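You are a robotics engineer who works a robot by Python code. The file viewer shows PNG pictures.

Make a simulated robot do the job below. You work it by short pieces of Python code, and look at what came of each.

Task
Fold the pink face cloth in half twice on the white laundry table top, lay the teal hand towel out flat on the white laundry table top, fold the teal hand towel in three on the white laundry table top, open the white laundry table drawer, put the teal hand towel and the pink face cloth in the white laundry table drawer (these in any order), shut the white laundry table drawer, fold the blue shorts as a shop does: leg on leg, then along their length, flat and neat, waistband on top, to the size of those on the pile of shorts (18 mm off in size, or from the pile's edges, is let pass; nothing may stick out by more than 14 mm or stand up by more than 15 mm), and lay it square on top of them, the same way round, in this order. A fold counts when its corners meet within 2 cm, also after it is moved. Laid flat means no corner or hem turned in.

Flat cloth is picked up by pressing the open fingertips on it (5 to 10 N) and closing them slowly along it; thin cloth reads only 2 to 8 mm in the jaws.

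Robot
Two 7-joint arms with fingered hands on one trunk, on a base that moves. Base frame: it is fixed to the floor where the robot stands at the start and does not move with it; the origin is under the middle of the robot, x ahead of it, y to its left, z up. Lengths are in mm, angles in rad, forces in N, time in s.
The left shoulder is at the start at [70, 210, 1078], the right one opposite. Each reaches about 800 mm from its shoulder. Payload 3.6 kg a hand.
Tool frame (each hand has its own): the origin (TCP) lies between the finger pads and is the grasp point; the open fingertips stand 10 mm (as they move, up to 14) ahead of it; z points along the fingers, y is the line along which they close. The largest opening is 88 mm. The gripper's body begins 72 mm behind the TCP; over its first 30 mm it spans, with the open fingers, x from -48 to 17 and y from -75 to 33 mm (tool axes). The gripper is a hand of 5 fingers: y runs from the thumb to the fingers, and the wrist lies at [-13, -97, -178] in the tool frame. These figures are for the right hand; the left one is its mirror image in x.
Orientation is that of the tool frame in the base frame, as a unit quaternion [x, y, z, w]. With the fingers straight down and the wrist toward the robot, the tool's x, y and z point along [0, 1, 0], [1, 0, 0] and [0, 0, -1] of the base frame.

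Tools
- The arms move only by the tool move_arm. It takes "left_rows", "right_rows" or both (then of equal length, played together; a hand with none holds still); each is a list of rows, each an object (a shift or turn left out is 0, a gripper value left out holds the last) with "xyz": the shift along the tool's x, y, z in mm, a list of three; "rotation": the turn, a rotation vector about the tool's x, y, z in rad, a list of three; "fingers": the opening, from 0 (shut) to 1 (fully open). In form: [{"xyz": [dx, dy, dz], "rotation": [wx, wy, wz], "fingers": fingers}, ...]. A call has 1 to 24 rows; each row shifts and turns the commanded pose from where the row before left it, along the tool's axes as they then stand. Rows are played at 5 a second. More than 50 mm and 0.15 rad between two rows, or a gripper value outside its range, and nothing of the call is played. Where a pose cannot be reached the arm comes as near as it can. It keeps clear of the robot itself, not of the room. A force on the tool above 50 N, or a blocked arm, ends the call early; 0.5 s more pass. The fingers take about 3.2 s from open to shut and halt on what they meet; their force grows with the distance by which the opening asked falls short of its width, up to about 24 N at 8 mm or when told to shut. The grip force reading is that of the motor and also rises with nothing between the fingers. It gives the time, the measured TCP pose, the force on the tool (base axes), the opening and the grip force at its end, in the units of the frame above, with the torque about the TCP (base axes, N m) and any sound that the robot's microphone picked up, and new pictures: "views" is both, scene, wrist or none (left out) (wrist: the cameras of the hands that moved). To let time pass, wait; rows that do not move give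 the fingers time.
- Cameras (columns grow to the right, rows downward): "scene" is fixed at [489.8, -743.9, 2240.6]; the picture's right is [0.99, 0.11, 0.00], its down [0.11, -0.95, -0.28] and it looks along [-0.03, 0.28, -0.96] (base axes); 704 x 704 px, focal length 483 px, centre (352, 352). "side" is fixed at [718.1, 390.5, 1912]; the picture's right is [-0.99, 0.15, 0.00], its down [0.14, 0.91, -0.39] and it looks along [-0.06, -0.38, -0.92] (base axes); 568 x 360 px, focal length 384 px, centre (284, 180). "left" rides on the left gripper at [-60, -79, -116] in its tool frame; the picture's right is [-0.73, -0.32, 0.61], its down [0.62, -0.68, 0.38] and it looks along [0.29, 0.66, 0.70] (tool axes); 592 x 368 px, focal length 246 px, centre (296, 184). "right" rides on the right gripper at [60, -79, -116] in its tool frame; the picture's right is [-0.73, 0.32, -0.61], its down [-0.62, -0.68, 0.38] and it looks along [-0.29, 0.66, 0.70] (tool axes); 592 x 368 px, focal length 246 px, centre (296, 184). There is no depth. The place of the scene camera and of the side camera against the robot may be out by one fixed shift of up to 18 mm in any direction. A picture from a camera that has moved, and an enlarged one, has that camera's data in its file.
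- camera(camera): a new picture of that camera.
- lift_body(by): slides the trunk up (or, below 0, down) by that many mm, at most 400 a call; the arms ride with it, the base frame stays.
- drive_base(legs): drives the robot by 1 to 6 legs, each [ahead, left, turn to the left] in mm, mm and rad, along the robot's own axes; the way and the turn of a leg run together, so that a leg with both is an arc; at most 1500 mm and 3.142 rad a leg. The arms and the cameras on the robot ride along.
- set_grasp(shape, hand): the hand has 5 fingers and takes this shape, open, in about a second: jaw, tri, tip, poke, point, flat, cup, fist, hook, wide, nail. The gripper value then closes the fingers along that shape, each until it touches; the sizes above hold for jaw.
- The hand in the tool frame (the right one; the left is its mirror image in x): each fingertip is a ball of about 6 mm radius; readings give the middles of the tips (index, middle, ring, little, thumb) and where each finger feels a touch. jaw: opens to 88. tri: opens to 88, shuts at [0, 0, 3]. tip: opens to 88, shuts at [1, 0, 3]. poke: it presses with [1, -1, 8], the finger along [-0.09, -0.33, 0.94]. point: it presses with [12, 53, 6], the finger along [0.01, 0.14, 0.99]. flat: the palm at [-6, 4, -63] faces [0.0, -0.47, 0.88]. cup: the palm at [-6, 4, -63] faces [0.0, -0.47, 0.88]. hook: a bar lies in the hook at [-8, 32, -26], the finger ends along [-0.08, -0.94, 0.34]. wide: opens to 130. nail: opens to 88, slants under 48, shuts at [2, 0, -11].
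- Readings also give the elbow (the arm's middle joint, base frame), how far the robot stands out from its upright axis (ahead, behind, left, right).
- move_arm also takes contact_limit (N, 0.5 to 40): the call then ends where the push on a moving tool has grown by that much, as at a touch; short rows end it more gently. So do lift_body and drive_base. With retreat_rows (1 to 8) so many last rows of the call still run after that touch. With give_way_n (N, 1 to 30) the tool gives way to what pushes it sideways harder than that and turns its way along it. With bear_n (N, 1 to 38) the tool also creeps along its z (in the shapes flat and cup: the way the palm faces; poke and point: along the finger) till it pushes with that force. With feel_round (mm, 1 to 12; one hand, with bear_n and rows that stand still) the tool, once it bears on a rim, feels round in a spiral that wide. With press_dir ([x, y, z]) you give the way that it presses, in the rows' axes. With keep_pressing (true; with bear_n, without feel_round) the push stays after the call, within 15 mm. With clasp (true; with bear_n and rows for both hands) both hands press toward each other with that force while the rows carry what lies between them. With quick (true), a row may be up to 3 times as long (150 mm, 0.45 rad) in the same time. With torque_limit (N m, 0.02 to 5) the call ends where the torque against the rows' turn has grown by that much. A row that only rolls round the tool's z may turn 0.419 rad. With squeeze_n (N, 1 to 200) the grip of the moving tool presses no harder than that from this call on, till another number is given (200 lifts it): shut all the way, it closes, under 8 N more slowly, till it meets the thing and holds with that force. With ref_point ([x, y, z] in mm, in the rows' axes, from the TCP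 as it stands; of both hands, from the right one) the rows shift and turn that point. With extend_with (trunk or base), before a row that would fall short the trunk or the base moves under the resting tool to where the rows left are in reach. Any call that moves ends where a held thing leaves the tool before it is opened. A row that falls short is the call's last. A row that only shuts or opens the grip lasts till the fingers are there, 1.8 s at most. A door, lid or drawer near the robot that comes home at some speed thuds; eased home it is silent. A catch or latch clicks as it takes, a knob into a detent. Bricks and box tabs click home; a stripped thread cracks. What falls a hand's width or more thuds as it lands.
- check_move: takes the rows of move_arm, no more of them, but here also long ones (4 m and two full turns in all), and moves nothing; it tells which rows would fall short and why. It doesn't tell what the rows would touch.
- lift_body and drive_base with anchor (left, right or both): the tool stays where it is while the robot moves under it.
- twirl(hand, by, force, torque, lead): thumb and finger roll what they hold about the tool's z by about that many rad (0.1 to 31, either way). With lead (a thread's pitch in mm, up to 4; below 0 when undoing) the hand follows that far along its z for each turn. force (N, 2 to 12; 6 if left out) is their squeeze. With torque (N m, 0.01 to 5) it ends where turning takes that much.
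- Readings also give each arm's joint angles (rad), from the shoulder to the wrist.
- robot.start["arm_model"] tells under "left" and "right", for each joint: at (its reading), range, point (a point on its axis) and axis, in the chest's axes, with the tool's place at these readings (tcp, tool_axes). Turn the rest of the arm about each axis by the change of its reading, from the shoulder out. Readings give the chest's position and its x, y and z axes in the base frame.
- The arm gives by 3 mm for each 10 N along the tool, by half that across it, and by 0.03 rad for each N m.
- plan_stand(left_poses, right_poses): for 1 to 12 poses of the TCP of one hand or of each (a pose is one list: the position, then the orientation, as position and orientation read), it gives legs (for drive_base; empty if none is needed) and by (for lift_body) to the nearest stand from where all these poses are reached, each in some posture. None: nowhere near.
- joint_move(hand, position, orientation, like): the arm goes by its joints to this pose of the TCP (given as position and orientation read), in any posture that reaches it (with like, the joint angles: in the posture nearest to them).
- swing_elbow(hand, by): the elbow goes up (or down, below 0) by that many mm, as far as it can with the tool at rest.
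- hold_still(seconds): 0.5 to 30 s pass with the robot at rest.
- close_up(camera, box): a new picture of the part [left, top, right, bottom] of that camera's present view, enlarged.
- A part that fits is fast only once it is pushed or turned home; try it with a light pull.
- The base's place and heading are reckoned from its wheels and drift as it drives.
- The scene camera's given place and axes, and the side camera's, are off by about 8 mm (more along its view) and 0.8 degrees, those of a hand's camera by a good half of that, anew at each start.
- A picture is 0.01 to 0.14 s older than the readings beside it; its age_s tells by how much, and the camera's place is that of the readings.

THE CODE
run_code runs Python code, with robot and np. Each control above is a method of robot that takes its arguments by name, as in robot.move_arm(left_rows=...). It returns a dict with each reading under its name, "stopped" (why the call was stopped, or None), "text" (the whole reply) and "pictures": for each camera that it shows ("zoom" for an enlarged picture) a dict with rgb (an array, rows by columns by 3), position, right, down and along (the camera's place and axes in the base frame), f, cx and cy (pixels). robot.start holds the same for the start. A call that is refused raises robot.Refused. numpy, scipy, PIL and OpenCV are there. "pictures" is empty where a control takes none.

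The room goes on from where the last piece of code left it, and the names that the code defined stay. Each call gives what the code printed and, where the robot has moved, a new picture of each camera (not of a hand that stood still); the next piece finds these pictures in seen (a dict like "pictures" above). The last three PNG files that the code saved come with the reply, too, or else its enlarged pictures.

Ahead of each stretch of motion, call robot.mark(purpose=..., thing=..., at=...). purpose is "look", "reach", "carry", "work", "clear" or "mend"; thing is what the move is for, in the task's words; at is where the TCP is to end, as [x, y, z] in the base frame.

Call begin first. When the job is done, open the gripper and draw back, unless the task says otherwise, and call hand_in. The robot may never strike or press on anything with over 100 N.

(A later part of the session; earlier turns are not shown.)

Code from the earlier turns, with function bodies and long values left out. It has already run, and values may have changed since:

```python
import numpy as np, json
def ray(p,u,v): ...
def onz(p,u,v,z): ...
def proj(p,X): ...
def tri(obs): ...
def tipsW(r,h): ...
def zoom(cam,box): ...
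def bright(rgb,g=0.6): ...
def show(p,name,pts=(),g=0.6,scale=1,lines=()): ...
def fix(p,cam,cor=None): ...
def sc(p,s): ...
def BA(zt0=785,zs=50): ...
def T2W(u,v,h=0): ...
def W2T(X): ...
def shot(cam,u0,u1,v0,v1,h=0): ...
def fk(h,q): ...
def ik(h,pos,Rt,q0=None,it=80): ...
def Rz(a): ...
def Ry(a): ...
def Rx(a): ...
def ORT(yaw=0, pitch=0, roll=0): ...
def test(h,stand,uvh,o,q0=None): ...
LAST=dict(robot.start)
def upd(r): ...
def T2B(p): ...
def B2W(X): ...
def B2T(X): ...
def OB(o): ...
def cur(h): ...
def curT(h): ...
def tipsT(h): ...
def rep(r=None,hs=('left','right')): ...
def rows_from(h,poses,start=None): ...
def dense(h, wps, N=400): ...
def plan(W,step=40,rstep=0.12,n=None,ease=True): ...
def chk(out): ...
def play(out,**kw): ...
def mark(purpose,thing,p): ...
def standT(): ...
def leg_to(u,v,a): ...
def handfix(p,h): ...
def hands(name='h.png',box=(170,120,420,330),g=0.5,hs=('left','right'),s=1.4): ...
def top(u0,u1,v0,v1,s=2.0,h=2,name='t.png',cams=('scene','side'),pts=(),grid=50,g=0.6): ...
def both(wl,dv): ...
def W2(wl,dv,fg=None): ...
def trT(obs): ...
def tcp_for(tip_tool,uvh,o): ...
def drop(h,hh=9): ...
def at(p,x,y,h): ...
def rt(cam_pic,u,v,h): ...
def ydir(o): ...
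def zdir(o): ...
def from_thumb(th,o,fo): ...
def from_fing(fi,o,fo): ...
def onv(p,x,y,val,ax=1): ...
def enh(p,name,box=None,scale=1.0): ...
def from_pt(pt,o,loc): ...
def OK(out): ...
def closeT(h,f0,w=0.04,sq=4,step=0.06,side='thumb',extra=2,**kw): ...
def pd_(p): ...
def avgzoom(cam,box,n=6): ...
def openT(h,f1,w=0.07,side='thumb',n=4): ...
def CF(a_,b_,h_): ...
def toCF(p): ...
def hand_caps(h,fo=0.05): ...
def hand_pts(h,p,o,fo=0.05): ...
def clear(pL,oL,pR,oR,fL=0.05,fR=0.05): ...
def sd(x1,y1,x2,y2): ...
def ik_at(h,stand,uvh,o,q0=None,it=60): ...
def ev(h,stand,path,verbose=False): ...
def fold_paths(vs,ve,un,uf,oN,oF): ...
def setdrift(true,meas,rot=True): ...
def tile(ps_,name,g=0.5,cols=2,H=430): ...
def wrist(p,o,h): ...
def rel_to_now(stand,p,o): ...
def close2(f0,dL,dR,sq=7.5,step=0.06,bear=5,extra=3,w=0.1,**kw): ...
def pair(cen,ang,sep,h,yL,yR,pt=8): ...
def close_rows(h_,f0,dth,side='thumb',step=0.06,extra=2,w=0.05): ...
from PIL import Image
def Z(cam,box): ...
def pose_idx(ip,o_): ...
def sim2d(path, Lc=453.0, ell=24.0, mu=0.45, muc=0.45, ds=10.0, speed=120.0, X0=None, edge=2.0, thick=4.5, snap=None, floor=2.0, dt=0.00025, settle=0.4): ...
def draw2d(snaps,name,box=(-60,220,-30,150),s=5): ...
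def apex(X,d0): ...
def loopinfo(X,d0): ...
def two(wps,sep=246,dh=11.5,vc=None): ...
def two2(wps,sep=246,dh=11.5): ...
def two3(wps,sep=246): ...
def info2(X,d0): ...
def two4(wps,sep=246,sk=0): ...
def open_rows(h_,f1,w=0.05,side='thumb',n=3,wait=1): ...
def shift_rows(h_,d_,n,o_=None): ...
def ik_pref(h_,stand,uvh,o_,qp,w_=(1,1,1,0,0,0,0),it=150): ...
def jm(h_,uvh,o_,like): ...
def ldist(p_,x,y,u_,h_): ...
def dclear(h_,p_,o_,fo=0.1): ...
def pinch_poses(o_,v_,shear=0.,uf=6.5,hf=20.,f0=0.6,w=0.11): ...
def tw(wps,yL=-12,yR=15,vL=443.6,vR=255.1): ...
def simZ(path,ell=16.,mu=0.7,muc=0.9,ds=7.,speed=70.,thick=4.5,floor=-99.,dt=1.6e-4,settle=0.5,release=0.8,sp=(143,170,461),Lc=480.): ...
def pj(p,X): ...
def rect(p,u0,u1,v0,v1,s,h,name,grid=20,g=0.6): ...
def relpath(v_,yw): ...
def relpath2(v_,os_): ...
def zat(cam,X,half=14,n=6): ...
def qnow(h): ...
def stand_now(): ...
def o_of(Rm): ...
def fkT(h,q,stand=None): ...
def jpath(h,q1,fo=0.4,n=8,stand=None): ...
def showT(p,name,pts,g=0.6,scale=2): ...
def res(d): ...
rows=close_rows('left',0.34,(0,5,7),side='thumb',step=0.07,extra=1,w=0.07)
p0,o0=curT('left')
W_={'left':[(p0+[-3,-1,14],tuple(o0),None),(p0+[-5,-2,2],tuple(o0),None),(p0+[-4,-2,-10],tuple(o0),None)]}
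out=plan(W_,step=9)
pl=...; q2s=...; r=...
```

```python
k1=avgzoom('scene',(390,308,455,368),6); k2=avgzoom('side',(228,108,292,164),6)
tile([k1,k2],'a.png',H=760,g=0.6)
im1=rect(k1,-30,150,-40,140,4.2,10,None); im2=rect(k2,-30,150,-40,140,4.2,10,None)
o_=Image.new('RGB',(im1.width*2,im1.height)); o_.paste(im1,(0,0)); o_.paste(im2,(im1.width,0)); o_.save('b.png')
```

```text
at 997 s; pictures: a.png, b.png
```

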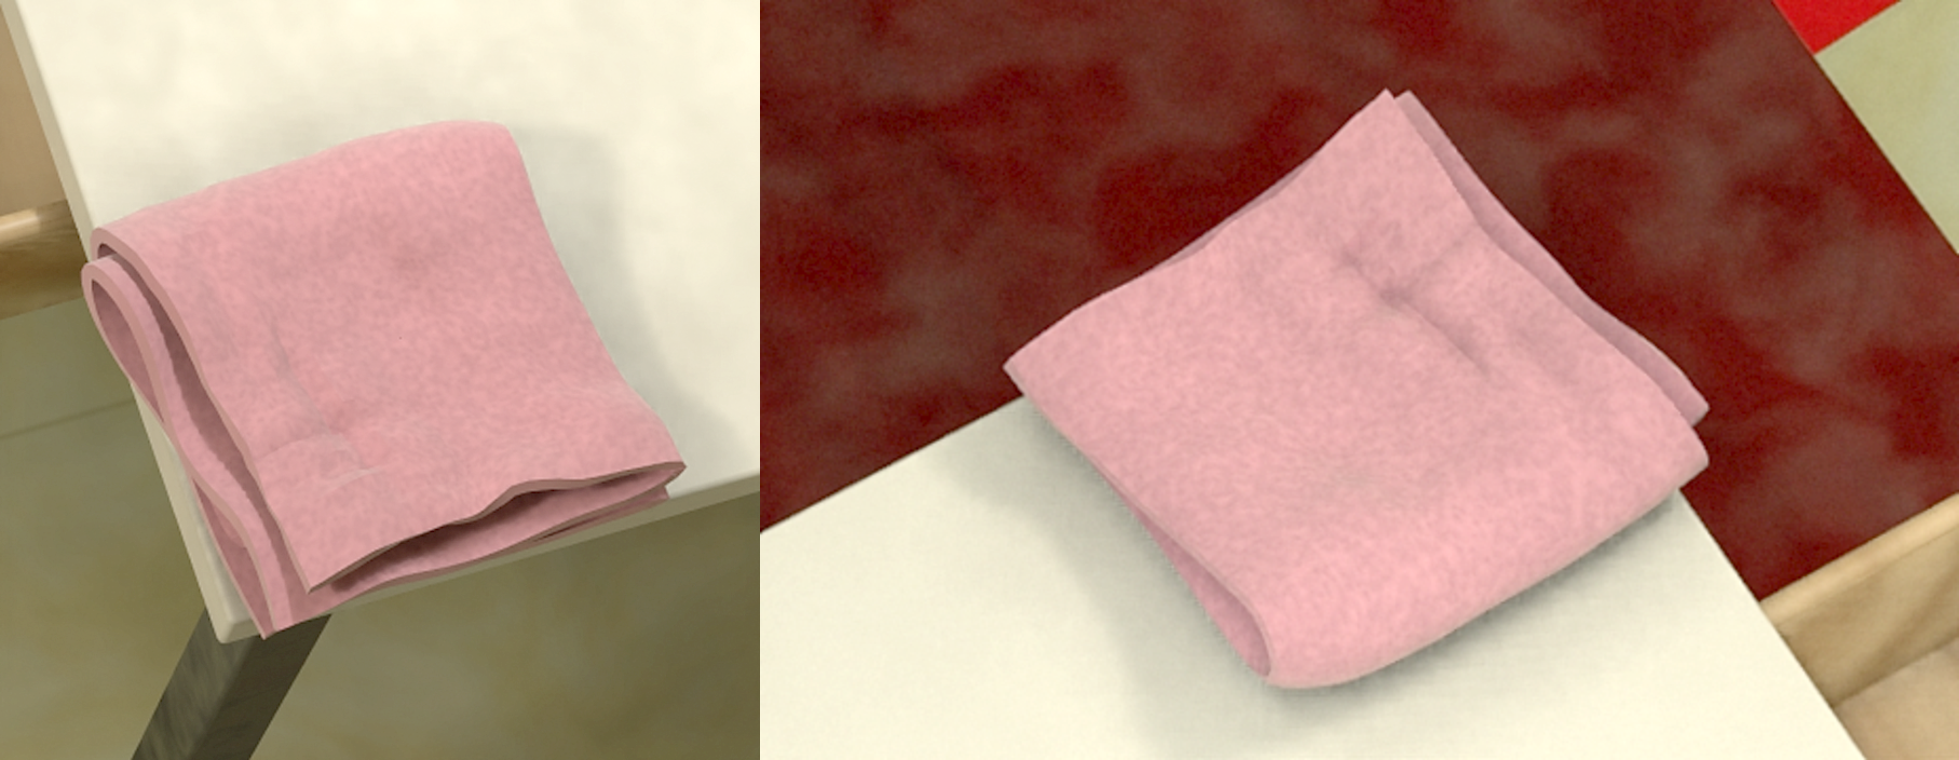

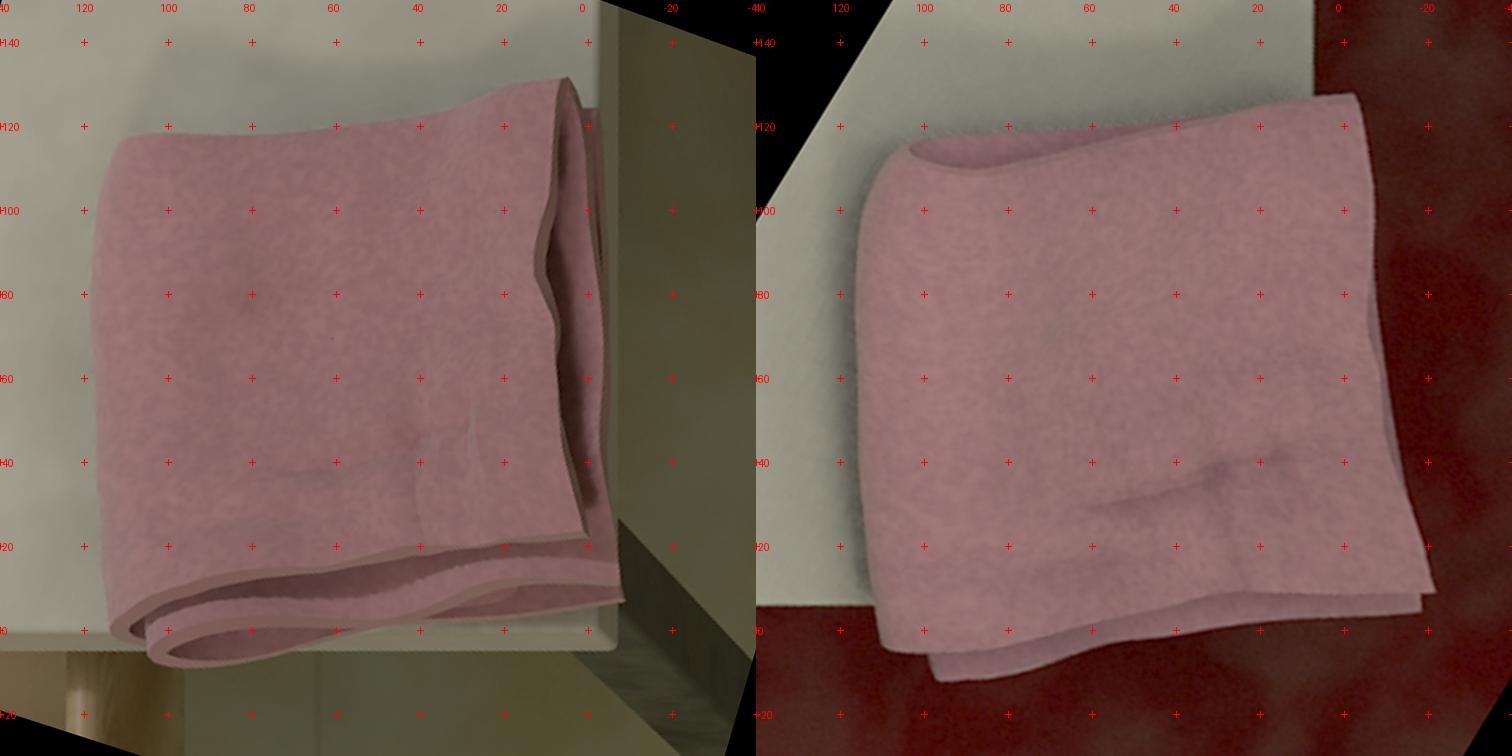

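```python
sc=fix(robot.camera(camera='scene')['pictures']['scene'],'scene')
print('mat corner',at(sc,331,421,-780).round(),at(sc,410,700,-780).round(),'red cloth',at(sc,346,511,-780).round(),at(sc,221,561,-780).round())
print(LAST['stands out'])
pathR=[((15,-40,10),(75,55,0)),((15,-10,5),(75,55,0)),((0,-10,190),(60,50,0)),((-50,250,170),(45,50,0)),((-70,540,85),(35,45,0)),((-130,510,0),(35,40,0)),((-190,475,-65),(35,25,0))]
best=[]
for su in (-685,-640,-600,-560):
  for sv in (150,200,250,304):
    for cz in (1030,1090,1150,1205):
        best.append((round(ev('right',(su,sv,0,cz),pathR),2),su,sv,cz))
best.sort(reverse=True); print(best[:20]); print([b for b in best if b[1]==-685 and b[2]==304])
```

```text
mat corner [-276.   -7. -780.] [ -279. -1169.  -780.] red cloth [-321. -407. -780.] [-890. -448. -780.]
[530.0, 270.0, 440.0, 470.0]
[(np.float64(-0.1), -560, 200, 1030), (np.float64(-0.81), -560, 200, 1090), (np.float64(-1.11), -560, 250, 1030), (np.float64(-1.17), -600, 200, 1030), (np.float64(-1.66), -685, 250, 1030), (np.float64(-1.77), -560, 250, 1090), (np.float64(-2.08), -685, 250, 1090), (np.float64(-2.09), -685, 304, 1030), (np.float64(-2.2), -685, 200, 1030), (np.float64(-2.36), -685, 200, 1090), (np.float64(-2.47), -560, 304, 1030), (np.float64(-2.57), -560, 150, 1030), (np.float64(-2.59), -685, 250, 1150), (np.float64(-2.87), -685, 304, 1150), (np.float64(-2.9), -560, 150, 1090), (np.float64(-3.08), -600, 150, 1030), (np.float64(-3.39), -685, 250, 1205), (np.float64(-3.59), -560, 150, 1150), (np.float64(-3.6), -600, 150, 1090), (np.float64(-3.72), -685, 150, 1030)]
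[(np.float64(-2.09), -685, 304, 1030), (np.float64(-2.87), -685, 304, 1150), (np.float64(-31.4), -685, 304, 1090), (np.float64(-32.88), -685, 304, 1205)]
at 997 s; pictures: none, as the robot has not moved
```

```python
qR=np.array(LAST['right_joint angles'])
def ev2(h,stand,path,q0,verbose=False):
    q=np.array(q0,float); worst=9
    for uvh,o in path:
        q,ep,er,mg,P_=ik_at(h,stand,uvh,o,q)
        s=mg if (ep<2 and er<0.02) else -ep/50-er*3
        s=min(s,q[3]-0.4)
        el,wr=P_[3],P_[5]
        dmin=min(np.hypot(max(abs(x[0]+20)-100,0),max(abs(x[1])-120,0)) for x in [el*t+wr*(1-t) for t in (0,.33,.66,1)]+[el*0.7+P_[1]*0.3])
        s=min(s,(dmin-50)/100)
        if verbose: print(h[0],np.round(uvh),o,'err %.0f %.2f mg %.2f body %.0f'%(ep,er,mg,dmin),q.round(2),'el',el.round())
        worst=min(worst,s)
    return worst
ev2('right',(-560,200,0,1030),pathR,qR,True)
ev2('right',(-580,200,0,1090),pathR,qR,True)
```

```text
r [ 15 -40  10] (75, 55, 0) err 0 0.00 mg 0.10 body 263 [ 0.9   0.81 -1.04  0.9  -0.25  1.31  1.29] el [ 256. -416. -131.]
r [ 15 -10   5] (75, 55, 0) err 0 0.00 mg 0.21 body 264 [ 0.93  0.82 -1.17  0.99 -0.15  1.21  1.23] el [ 259. -416. -127.]
r [  0 -10 190] (60, 50, 0) err 0 0.00 mg 0.81 body 296 [ 1.27  1.21 -1.26  1.68 -0.26  0.6   1.73] el [ 197. -489.  -30.]
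r [-50 250 170] (45, 50, 0) err 0 0.00 mg 0.35 body 265 [ 1.28  0.69 -1.4   2.16  0.03 -0.68  1.33] el [ 314. -383.  -67.]
r [-70 540  85] (35, 45, 0) err 0 0.00 mg 0.03 body 156 [ 1.05 -0.37 -1.44  1.25 -0.3  -0.98  1.31] el [ 308.  -72. -132.]
r [-130  510    0] (35, 40, 0) err 0 0.00 mg 0.11 body 114 [ 0.66 -0.29 -1.37  1.43 -0.51 -1.    1.12] el [ 248.  -95. -221.]
r [-190  475  -65] (35, 25, 0) err 0 0.00 mg 0.15 body 73 [ 0.39 -0.25 -1.29  1.57 -0.44 -1.12  0.84] el [ 186. -107. -264.]
r [ 15 -40  10] (75, 55, 0) err 79 1.21 mg 0.00 body 248 [ 1.27  0.49 -2.56  0.31 -2.25 -1.41  3.  ] el [ 326. -341. -105.]
r [ 15 -10   5] (75, 55, 0) err 58 1.01 mg 0.00 body 253 [ 1.36  0.5  -2.57  0.6  -2.11 -1.41  3.  ] el [ 332. -345.  -82.]
r [  0 -10 190] (60, 50, 0) err 136 0.90 mg 0.00 body 276 [ 2.27  0.92 -2.57  1.72 -2.   -0.82  3.  ] el [ 234. -446.  110.]
r [-50 250 170] (45, 50, 0) err 0 0.00 mg 0.48 body 259 [ 1.16  0.66 -1.44  2.04 -0.19 -0.57  1.42] el [ 307. -377. -100.]
r [-70 540  85] (35, 45, 0) err 0 0.00 mg 0.01 body 143 [ 0.94 -0.4  -1.44  1.06 -0.47 -0.81  1.4 ] el [ 289.  -66. -157.]
r [-130  510    0] (35, 40, 0) err 0 0.00 mg 0.11 body 109 [ 0.63 -0.3  -1.4   1.23 -0.64 -0.84  1.29] el [ 241.  -94. -226.]
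r [-190  475  -65] (35, 25, 0) err 0 0.00 mg 0.18 body 84 [ 0.45 -0.23 -1.36  1.37 -0.46 -0.96  1.02] el [ 201. -115. -260.]
at 997 s; pictures: none, as the robot has not moved
```

```python
pA=[((-60,-40,60),(55,50,0)),((0,-35,15),(60,55,0)),((15,-10,5),(65,60,0)),((5,-30,5),(60,55,0)),((-10,-10,200),(50,50,0))]
for st in [(-570,150,0,1060),(-570,120,0,1074),(-590,100,0,1074),(-560,100,0,1100),(-600,60,0,1074)]:
    print(st,round(ev2('right',st,pA,[0.9,0.81,-1.04,0.9,-0.25,1.0,1.29]),2))
ev2('right',(-570,120,0,1074),pA,[0.9,0.81,-1.04,0.9,-0.25,1.0,1.29],True)
pB=[((-50,400,190),(40,50,0)),((-60,550,90),(35,45,0)),((-130,520,10),(35,40,0)),((-195,480,-62),(35,25,0))]
for st in [(-600,350,0,1074),(-640,400,0,1074),(-600,400,0,1074),(-640,450,0,1074),(-570,400,0,1074)]:
    print(st,round(ev2('right',st,pB,qR),2))
W_={'left':[((-225,450,40),(-80,25,-8),None),((-280,560,170),(-68,35,-3),None),((-365,670,235),(-55,45,0),None)],
    'right':[((-197,195,90),(20,32,0),0.55),((-215,160,170),(38,42,0),0.55),((-235,130,215),(50,48,0),0.55)]}
out=plan(W_,step=45); OK(out)
```

```text
(-570, 150, 0, 1060) 0.47
(-570, 120, 0, 1074) 0.51
(-590, 100, 0, 1074) 0.51
(-560, 100, 0, 1100) 0.52
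(-600, 60, 0, 1074) 0.56
r [-60 -40  60] (55, 50, 0) err 0 0.00 mg 0.67 body 282 [ 0.53  1.11 -0.92  1.84 -0.09  0.36  1.15] el [ 162. -476. -125.]
r [  0 -35  15] (60, 55, 0) err 0 0.00 mg 0.72 body 256 [ 0.65  0.84 -0.97  1.36 -0.15  0.7   1.12] el [ 215. -423. -168.]
r [ 15 -10   5] (65, 60, 0) err 0 0.00 mg 0.51 body 240 [ 0.7   0.68 -0.99  1.12 -0.15  0.9   1.07] el [ 244. -385. -183.]
r [  5 -30   5] (60, 55, 0) err 0 0.00 mg 0.70 body 252 [ 0.65  0.8  -0.98  1.31 -0.15  0.71  1.1 ] el [ 221. -414. -173.]
r [-10 -10 200] (50, 50, 0) err 0 0.00 mg 0.58 body 293 [ 1.33  1.14 -1.46  1.94 -0.05  0.08  1.49] el [ 218. -478.  -33.]
(-600, 350, 0, 1074) 0.45
(-640, 400, 0, 1074) 0.52
(-600, 400, 0, 1074) 0.43
(-640, 450, 0, 1074) 0.51
(-570, 400, 0, 1074) 0.31
12 rows: every row is in reach
left fingertips at the last pose, as now bent (base frame): [[83.0, 147.0, 1030.0], [90.0, 160.0, 1030.0], [96.0, 172.0, 1033.0], [98.0, 186.0, 1041.0], [54.0, 171.0, 995.0]]
right fingertips at the last pose, as now bent (base frame): [[397.0, -267.0, 1009.0], [411.0, -272.0, 1009.0], [423.0, -278.0, 1011.0], [433.0, -288.0, 1019.0], [392.0, -298.0, 976.0]]
at 997 s; pictures: scene, side
```

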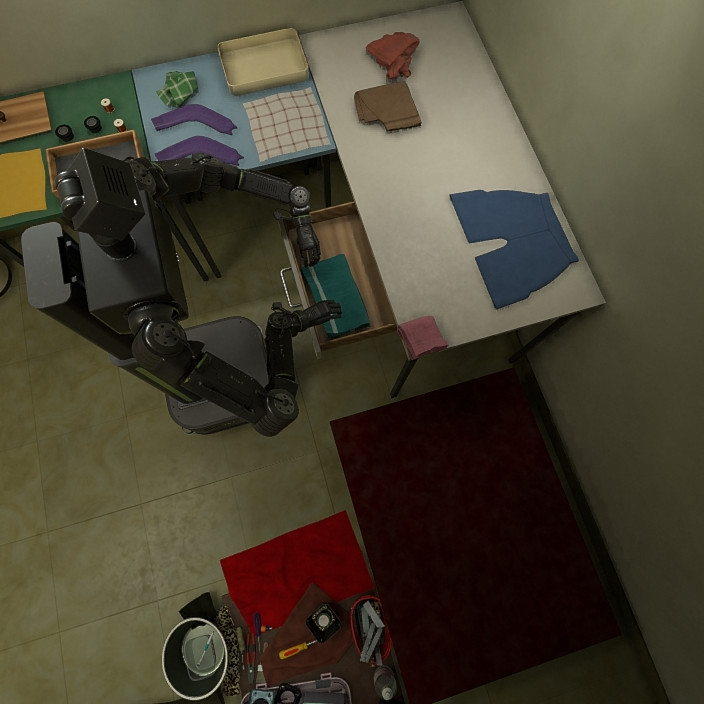

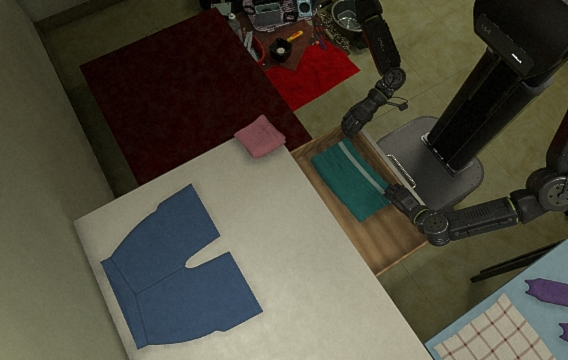

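```python
mark('reach','pink face cloth',(10,-25,10))
r=play(out); rep(r)
lg=leg_to(-590,120,0); print(lg)
r=upd(robot.drive_base(legs=[lg])); print(r['stopped'],standT())
r=upd(robot.lift_body(by=1074-LAST['chest position'][2])); rep(r); print(LAST['left_elbow'],LAST['right_elbow'])
```

```text
left T [-365.5  669.7  234.9] o [-55.1  44.9   0.1] F [1.3, 0.8, 2.1] w 38.1 g 0.0 q [-0.83  0.79  0.89  1.97  2.46 -1.2  -1.41]
right T [-235.8  131.9  214.9] o [50.  48.  -0.4] F [0.7, -0.6, -1.1] w 46.5 g 0.1 q [ 1.88  1.31 -2.54  2.18 -1.78 -0.5   3.02]
t 1000.1 chest z 1205.6
[95.1, -183.6, 0.0033]
None [-588.549  116.426   -0.   ]
left T [-270.7  485.9  103.6] o [-55.1  44.9   0.1] F [0.6, 2.1, 1.7] w 38.1 g 0.0 q [-0.83  0.79  0.89  1.97  2.46 -1.2  -1.41]
right T [-141.1  -52.6   83.6] o [50.  48.  -0.2] F [0.6, -0.8, -0.6] w 46.5 g 0.0 q [ 1.89  1.31 -2.54  2.18 -1.78 -0.5   3.02]
t 1004.8 chest z 1073.4
[-154.0, -46.0, 926.0] [423.0, -833.0, 1080.0]
at 1005 s; pictures: scene, right, left, side
```

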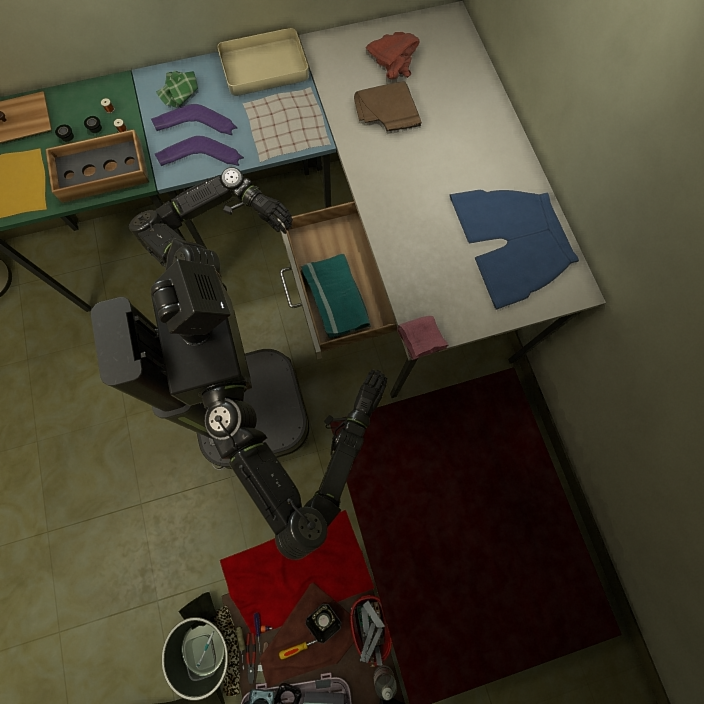

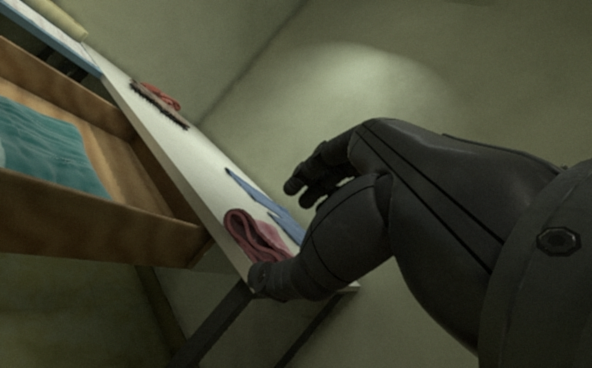

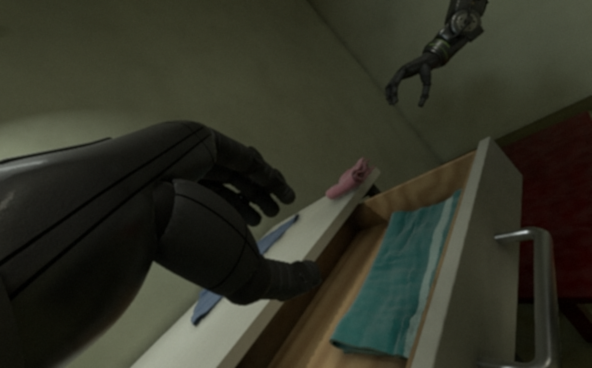

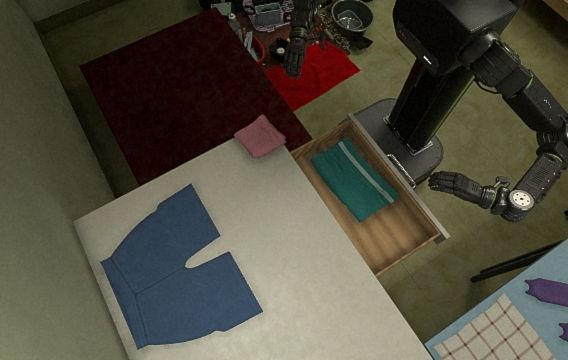

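```python
oP=(58,55,0); pP=np.array([-35,-62,18.])
q1,e_,el=ik_pref('right',stand_now(),pP,oP,[0.6,0.95,-0.95,1.6,-0.1,0.5,1.15]); print(q1.round(2),e_)
jpath('right',q1,fo=0.55)
```

```text
[ 0.59  0.93 -0.96  1.45 -0.07  0.67  1.06] 2.0691316789454157e-13
0.0 [-144.  -53.   85.] [50. 48. -1.] {'front': 211, 'right': 206, 'left': 643, 'floor': 246, 'table': 157} el [-425. -387.  300.] wr [-262. -212.  132.]
0.12 [-108.  -70.   55.] [52. 40. -8.] {'front': 233, 'right': 198, 'left': 650, 'floor': 238, 'table': 118} el [-408. -381.  291.] wr [-234. -210.  129.]
0.25 [-83. -78.  29.] [ 52.  33. -11.] {'front': 240, 'right': 191, 'left': 653, 'floor': 224, 'table': 90} el [-393. -374.  277.] wr [-208. -205.  125.]
0.38 [-68. -78.   7.] [ 54.  28. -11.] {'front': 238, 'right': 182, 'left': 647, 'floor': 209, 'table': 70} el [-381. -367.  259.] wr [-184. -200.  119.]
0.5 [-60. -70.  -8.] [56. 25. -9.] {'front': 237, 'right': 169, 'left': 636, 'floor': 193, 'table': 57} el [-373. -359.  237.] wr [-164. -197.  111.]
0.62 [-56. -57. -14.] [58. 27. -5.] {'front': 238, 'right': 156, 'left': 625, 'floor': 180, 'table': 44} el [-370. -350.  213.] wr [-147. -198.  100.]
0.75 [-53. -46. -11.] [60. 33. -2.] {'front': 238, 'right': 147, 'left': 616, 'floor': 174, 'table': 34} el [-372. -342.  187.] wr [-135. -205.   86.]
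0.88 [-46. -45.   1.] [-300.   43.    0.] {'front': 245, 'right': 153, 'left': 618, 'floor': 185, 'table': 35} el [-380. -334.  161.] wr [-129. -218.   66.]
1.0 [-35. -62.  18.] [58. 55.  0.] {'front': 261, 'right': 180, 'left': 642, 'floor': 215, 'table': 57} el [-394. -326.  136.] wr [-131. -239.   41.]
at 1005 s; pictures: none, as the robot has not moved
```

```python
r=jm('right',pP,oP,q1); rep(r,['right']); print(tipsT('right').round(1))
pr=avgzoom('right',(150,120,350,320),6); show(pr,'a.png',[T2W(*x) for x in [(2,0,2),(2,0,-23),(10.6,-6.8,4),(9.6,-10,25),(18,-5.6,39),(24,3,13)]],scale=2.2,g=0.5)
tp=tipsT('right')
s1=zat('scene',(tp[0]+tp[4])/2,half=16,n=4); s2=zat('side',(tp[0]+tp[4])/2,half=16,n=4)
showT(s1,'b.png',[tuple(x) for x in tp],scale=1); showT(s2,'c.png',[tuple(x) for x in tp],scale=1.5)
```

```text
right T [-34.9 -62.2  18.4] o [57.8 54.7  0.2] F [-0.1, -0.2, -1.8] w 46.5 g 0.1 q [ 0.59  0.94 -0.95  1.46 -0.07  0.67  1.06]
t 1007.2 chest z 1073.6
[[-28.5 -42.9  40.6]
 [-15.  -50.   41.6]
 [ -5.8 -59.6  43.7]
 [  1.8 -72.   51.6]
 [-43.9 -76.   -8. ]]
at 1007 s; pictures: scene, right, side, a.png, b.png, c.png
```

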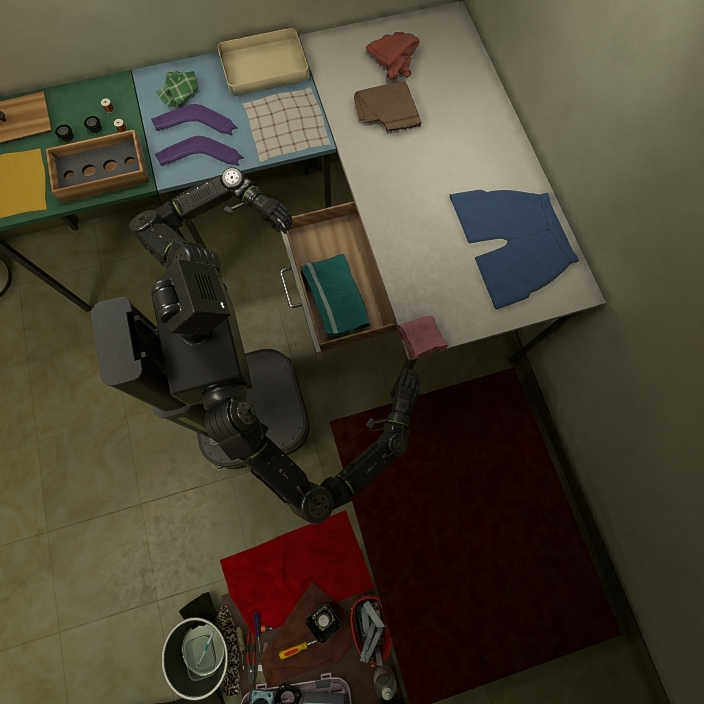

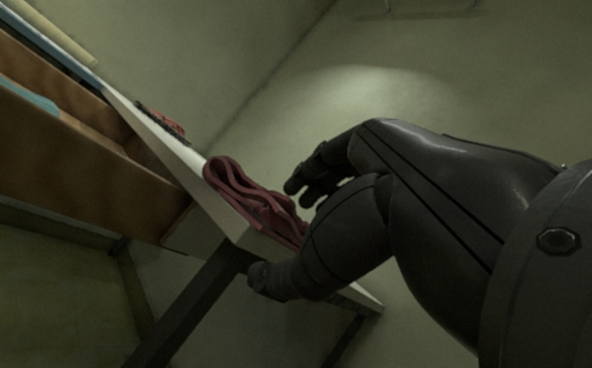

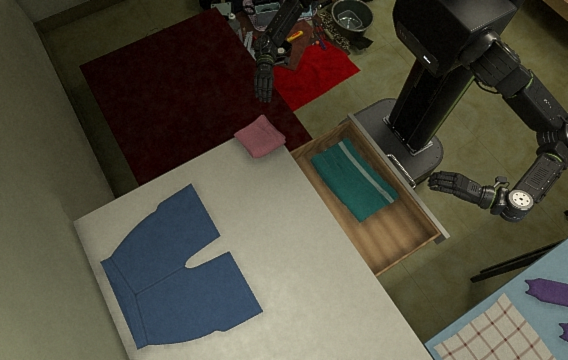

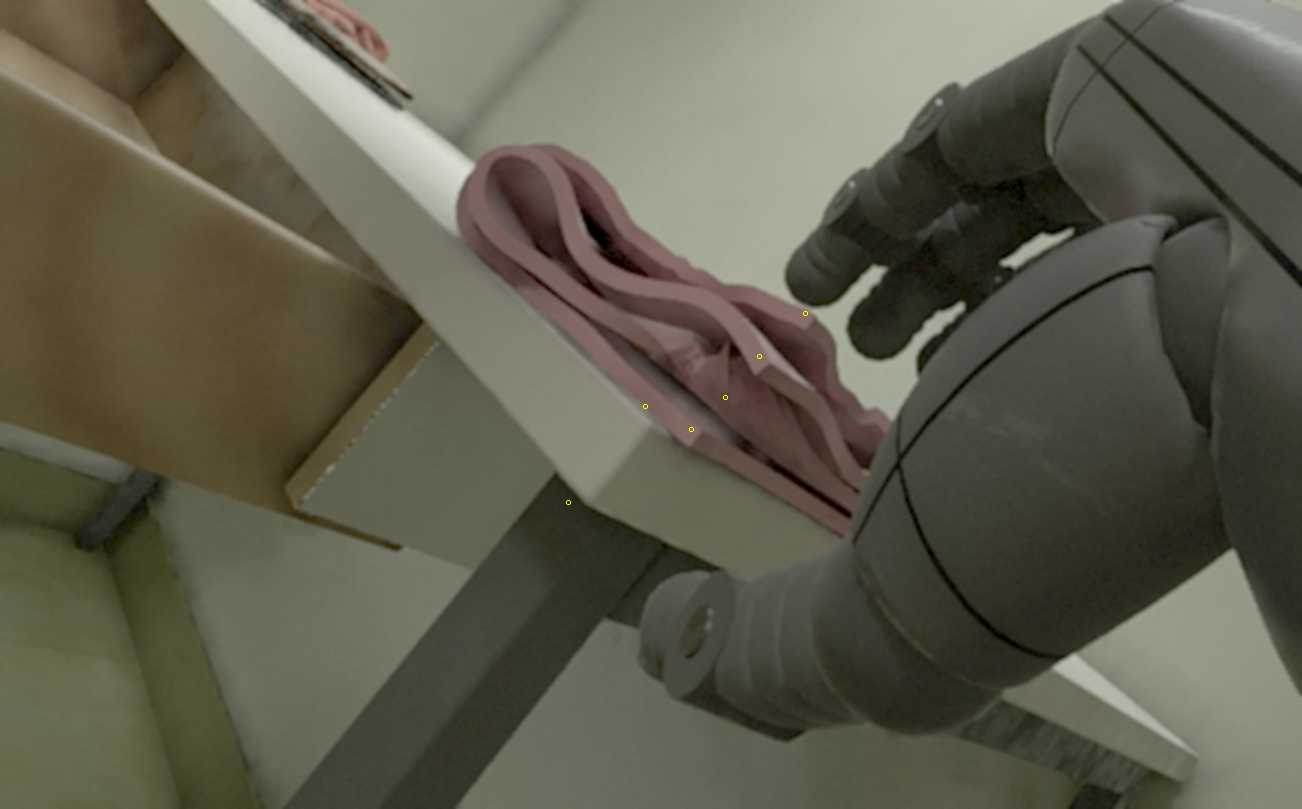

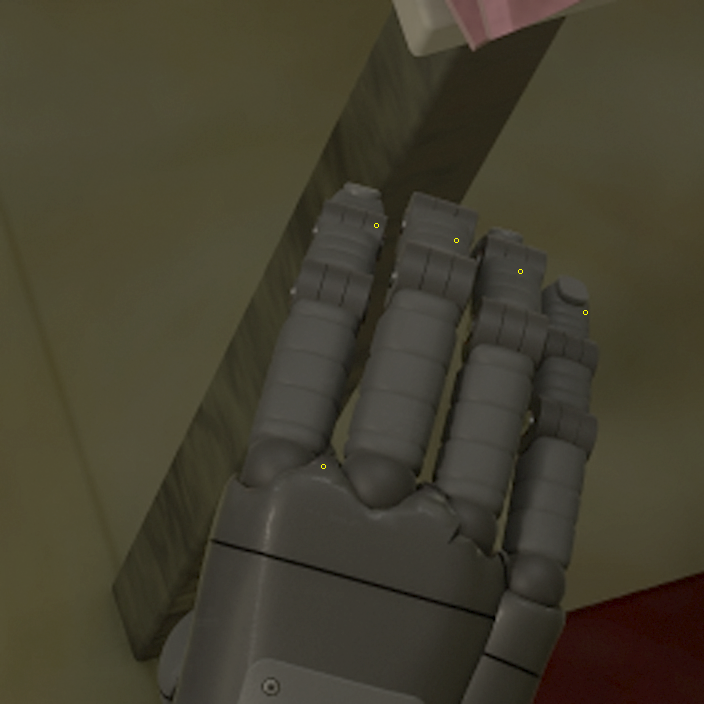

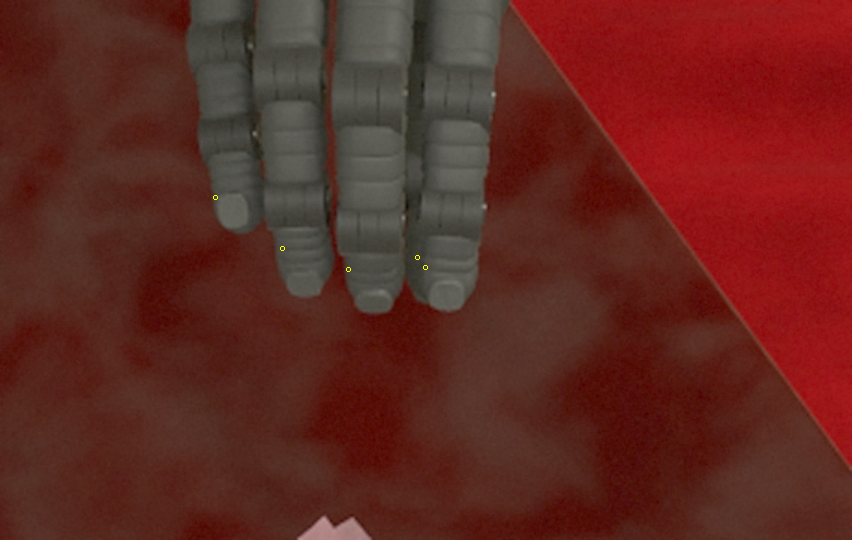

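```python
m0=trT([(s1,358,208),(s2,447/1.5,283/1.5)]); m1=trT([(s1,439,224),(s2,373/1.5,286/1.5)]); m3=trT([(s1,569,300),(s2,236/1.5,210/1.5)])
print(m0,m0[0]-tp[0],m1[0]-tp[1],m3[0]-tp[3])
prA=avgzoom('right',(225,185,305,245),8); show(prA,'a.png',[],scale=2.2,g=0.45)
```

```text
(array([-30.5, -38.4,  39.5]), [0.1, 0.1]) [-1.993  4.523 -1.085] [-2.174  4.536 -1.702] [-2.228  3.582 -1.48 ]
at 1007 s; pictures: a.png
```

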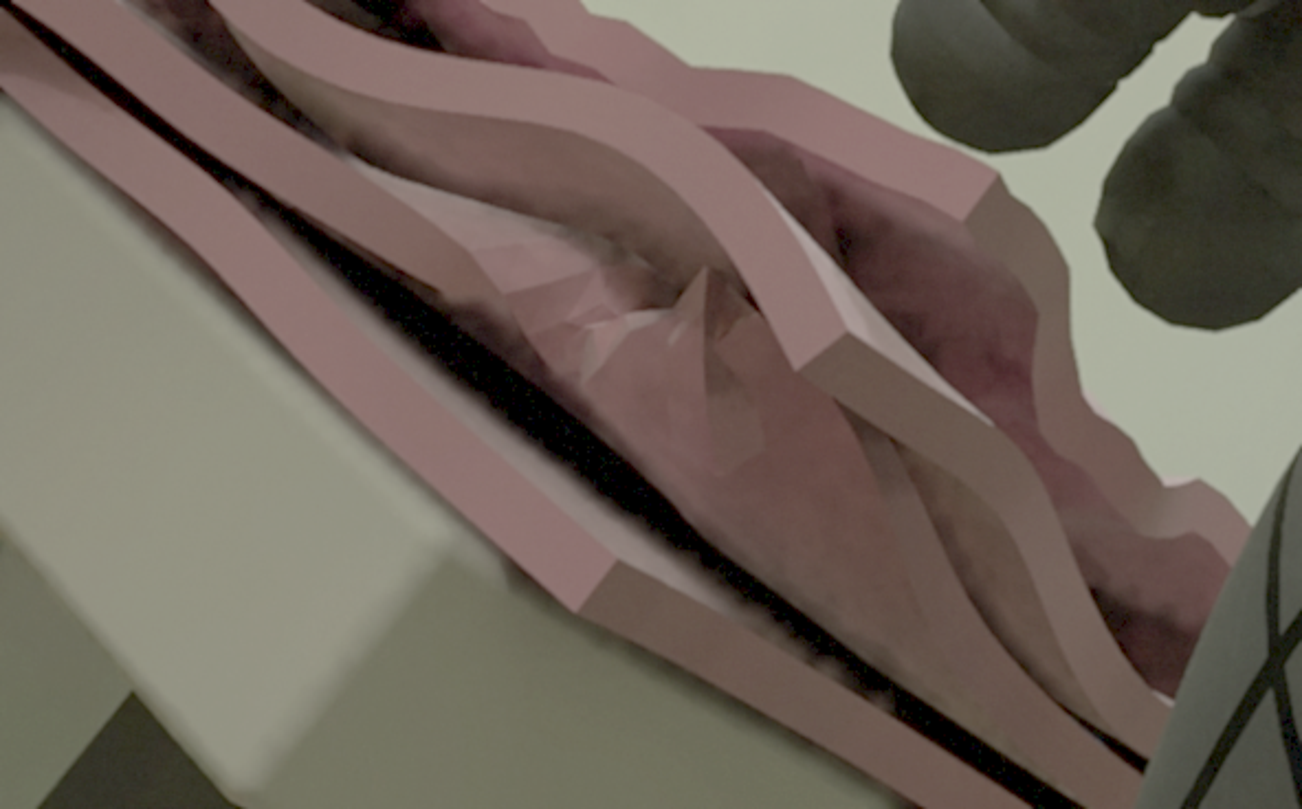

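```python
setdrift([m0[0],m1[0]],[tp[0],tp[1]],rot=False)
prA=avgzoom('right',(225,185,305,245),8)
def vp(th,d,f,yaw,roll=0):
    pt=np.degrees(np.arccos(d/(13+88*f))); o=(yaw,pt,roll); return from_thumb(th,o,f),o
pa,oa=vp((12,-7.3,-9),13,0.58,70); print(pa,oa)
ev2('right',stand_now(),[(pa,oa),vp((12,-7.3,3),13,0.12,70)],LAST['right_joint angles'],True)
pb,ob=vp((8,-30,-9),13,0.58,70)
W_={'right':[(pb,ob,0.58)]}
out=plan(W_,step=20,rstep=0.1)
if OK(out):
    r=play(out); rep(r,['right']); print(tipsT('right').round(1))
    prB=avgzoom('right',(215,165,335,265),8); show(prB,'a.png',[T2W(*x) for x in [(2,0,2),(10.6,-6.8,4),(9.6,-10,25),(18,-5.6,39),(24,3,13)]],scale=2.2,g=0.45)
```

```text
drift {'t': array([-1.163, -5.261,  0.   ]), 'a': 0.0}
[13.386 -3.492 22.861] (70, np.float64(78.28766370110533), 0)
r [13. -3. 23.] (70, np.float64(78.28766370110533), 0) err 4 0.02 mg 0.00 body 213 [ 0.82  0.38 -0.95  0.52 -0.02  1.41  0.98] el [ 294. -303. -187.]
r [14. -3. 14.] (70, np.float64(56.51060140087919), 0) err 0 0.00 mg 0.42 body 242 [ 0.87  0.62 -1.12  0.96 -0.18  1.    1.16] el [ 277. -369. -161.]
7 rows: every row is in reach
right fingertips at the last pose, as now bent (base frame): [[681.0, -329.0, 832.0], [696.0, -328.0, 832.0], [709.0, -330.0, 833.0], [722.0, -339.0, 837.0], [686.0, -342.0, 772.0]]
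right T [  7.1 -26.8  23.2] o [68.8 77.6  0.8] F [-0.8, 0.3, -3.1] w 48.9 g 0.0 q [ 0.77  0.47 -0.92  0.64 -0.03  1.4   1.  ]
t 1009.2 chest z 1073.6
[[  6.6 -16.2  52.5]
 [ 20.  -21.1  52.4]
 [ 30.5 -28.   54.4]
 [ 40.  -41.2  58.5]
 [  5.6 -31.7  -8.8]]
at 1009 s; pictures: scene, right, side, a.png
```

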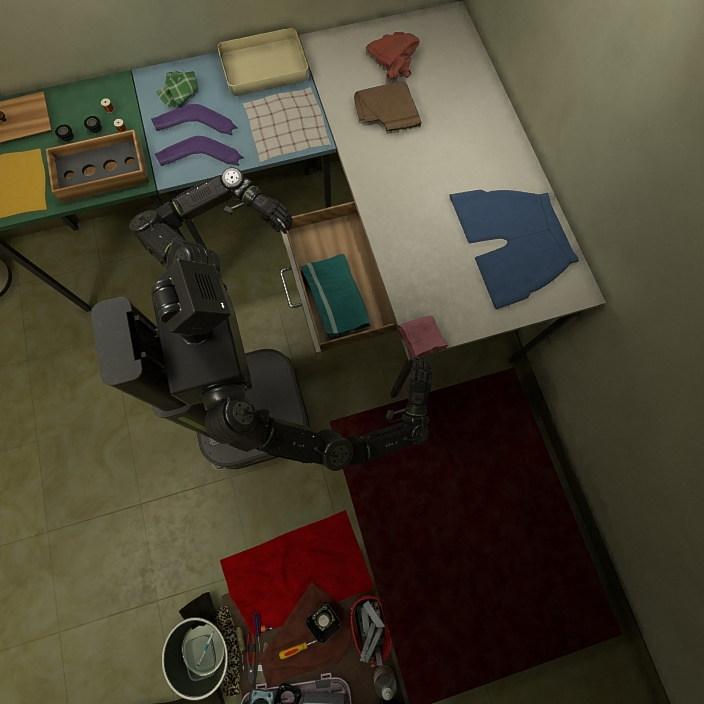

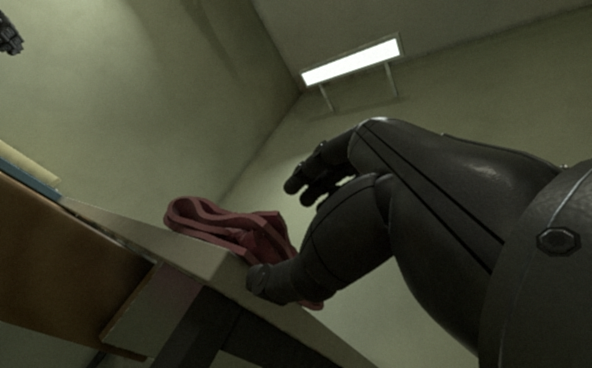

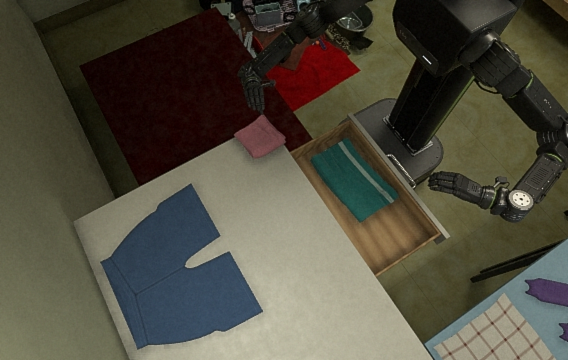

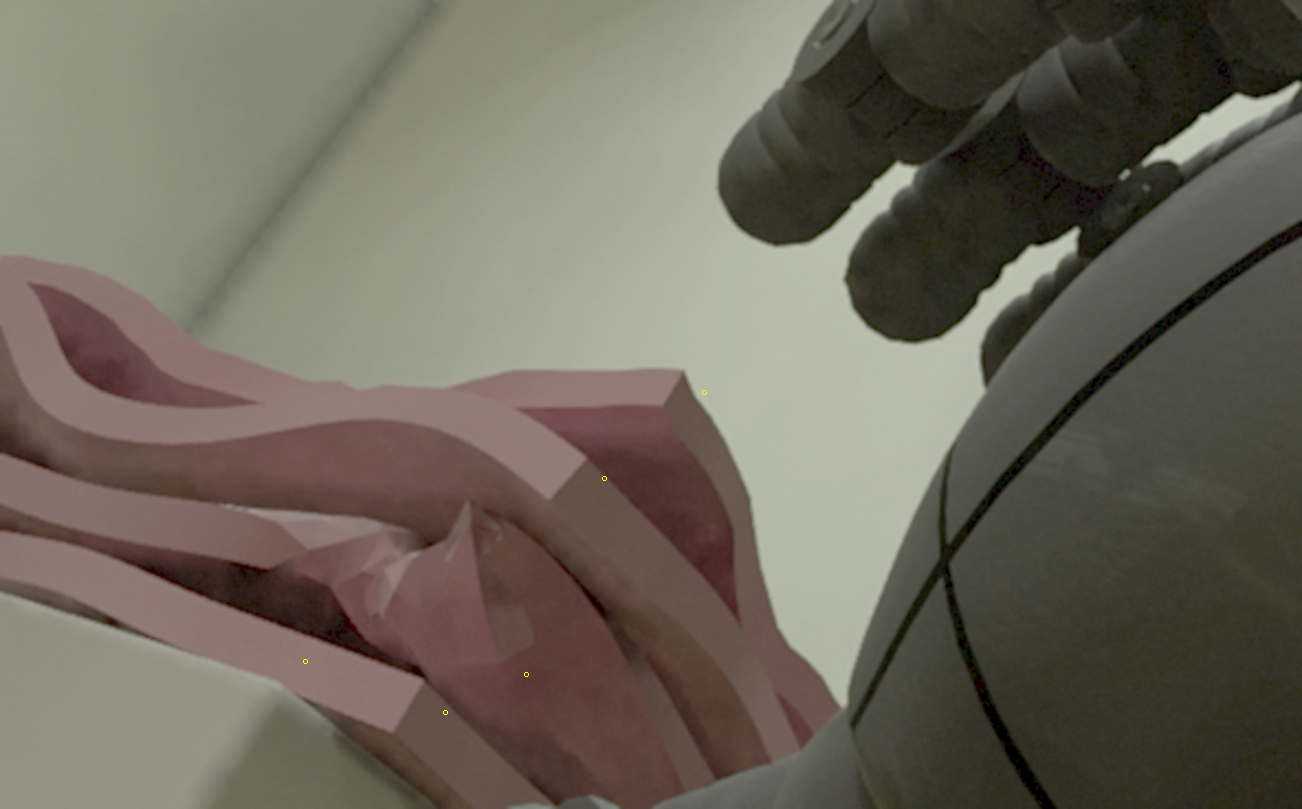

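```python
A_pts={'table':(450,540),'BR':(598,585),'TL':(826,350),'BL':(982,195),'knot_tip':(708,268),'knot_low':(722,472),'knot_c':(620,325)}
B_pts={'table':(280,690),'BR':(410,704),'TL':(568,478),'BL':(674,388),'knot_tip':(470,502),'knot_low':(500,662),'knot_c':(412,555)}
for k_ in A_pts:
    print(k_,trT([(prA,A_pts[k_][0]/2.2,A_pts[k_][1]/2.2),(prB,B_pts[k_][0]/2.2,B_pts[k_][1]/2.2)]))
print(W2T(np.array(prA['position'])),W2T(np.array(prB['position'])))
```

```text
table (array([ 3.2,  2.7, -0.3]), [0.1, 0.1])
BR (array([ 8.8, -4.5,  3.2]), [0.1, 0.1])
TL (array([ 8. , -8. , 23.7]), [0.0, 0.0])
BL (array([16.6, -3.2, 38.3]), [0.1, 0.1])
knot_tip (array([14.8, 10.4, 23.2]), [0.1, 0.1])
knot_low (array([22.1,  4.5, 12.8]), [0.1, 0.1])
knot_c (array([13.4, 12.1, 16.6]), [0.3, 0.3])
[-154.849 -144.882   23.814] [ -87.99  -127.763  -24.844]
at 1009 s; pictures: none, as the robot has not moved
```

```python
def thcorr(h):
    p,o=curT(h); fo=LAST[h+'_gripper_width']/88
    return tipsT(h)[4]-(p-(6.5+44*fo)*ydir(tuple(o))+2.5*zdir(tuple(o)))
print(thcorr('right'))
oQ=(60,74,0)
pa=from_thumb(np.array((12.5,-4.8,-7))-thcorr('right'),oQ,0.555)
ev2('right',stand_now(),[(pa,oQ)],LAST['right_joint angles'],True)
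out=plan({'right':[(pa,oQ,None)]},step=9,rstep=0.06)
if OK(out):
    r=play(out,contact_limit=5); rep(r,['right']); print(tipsT('right').round(1))
    prB=avgzoom('right',(215,185,335,305),6); show(prB,'a.png',[],scale=2.2,g=0.45)
```

```text
[ 0.033 -0.947 -1.19 ]
r [16.  1. 25.] (60, 74, 0) err 0 0.00 mg 0.39 body 220 [ 0.66  0.53 -0.86  0.97 -0.01  1.02  0.9 ] el [ 251. -348. -206.]
5 rows: every row is in reach
right fingertips at the last pose, as now bent (base frame): [[678.0, -298.0, 833.0], [693.0, -300.0, 834.0], [705.0, -304.0, 835.0], [717.0, -315.0, 840.0], [681.0, -317.0, 773.0]]
right T [15.5  1.6 24.6] o [60.9 74.2 -1. ] F [0.1, -0.7, -2.4] w 49.2 g 0.0 q [ 0.66  0.55 -0.89  1.    0.03  1.02  0.87]
t 1010.9 chest z 1074.1
[[ 17.4  13.8  53.2]
 [ 29.8   6.7  53.3]
 [ 39.1  -1.7  55.5]
 [ 46.3 -16.1  60.2]
 [ 11.9  -4.6  -8. ]]
at 1011 s; pictures: scene, right, side, a.png
```

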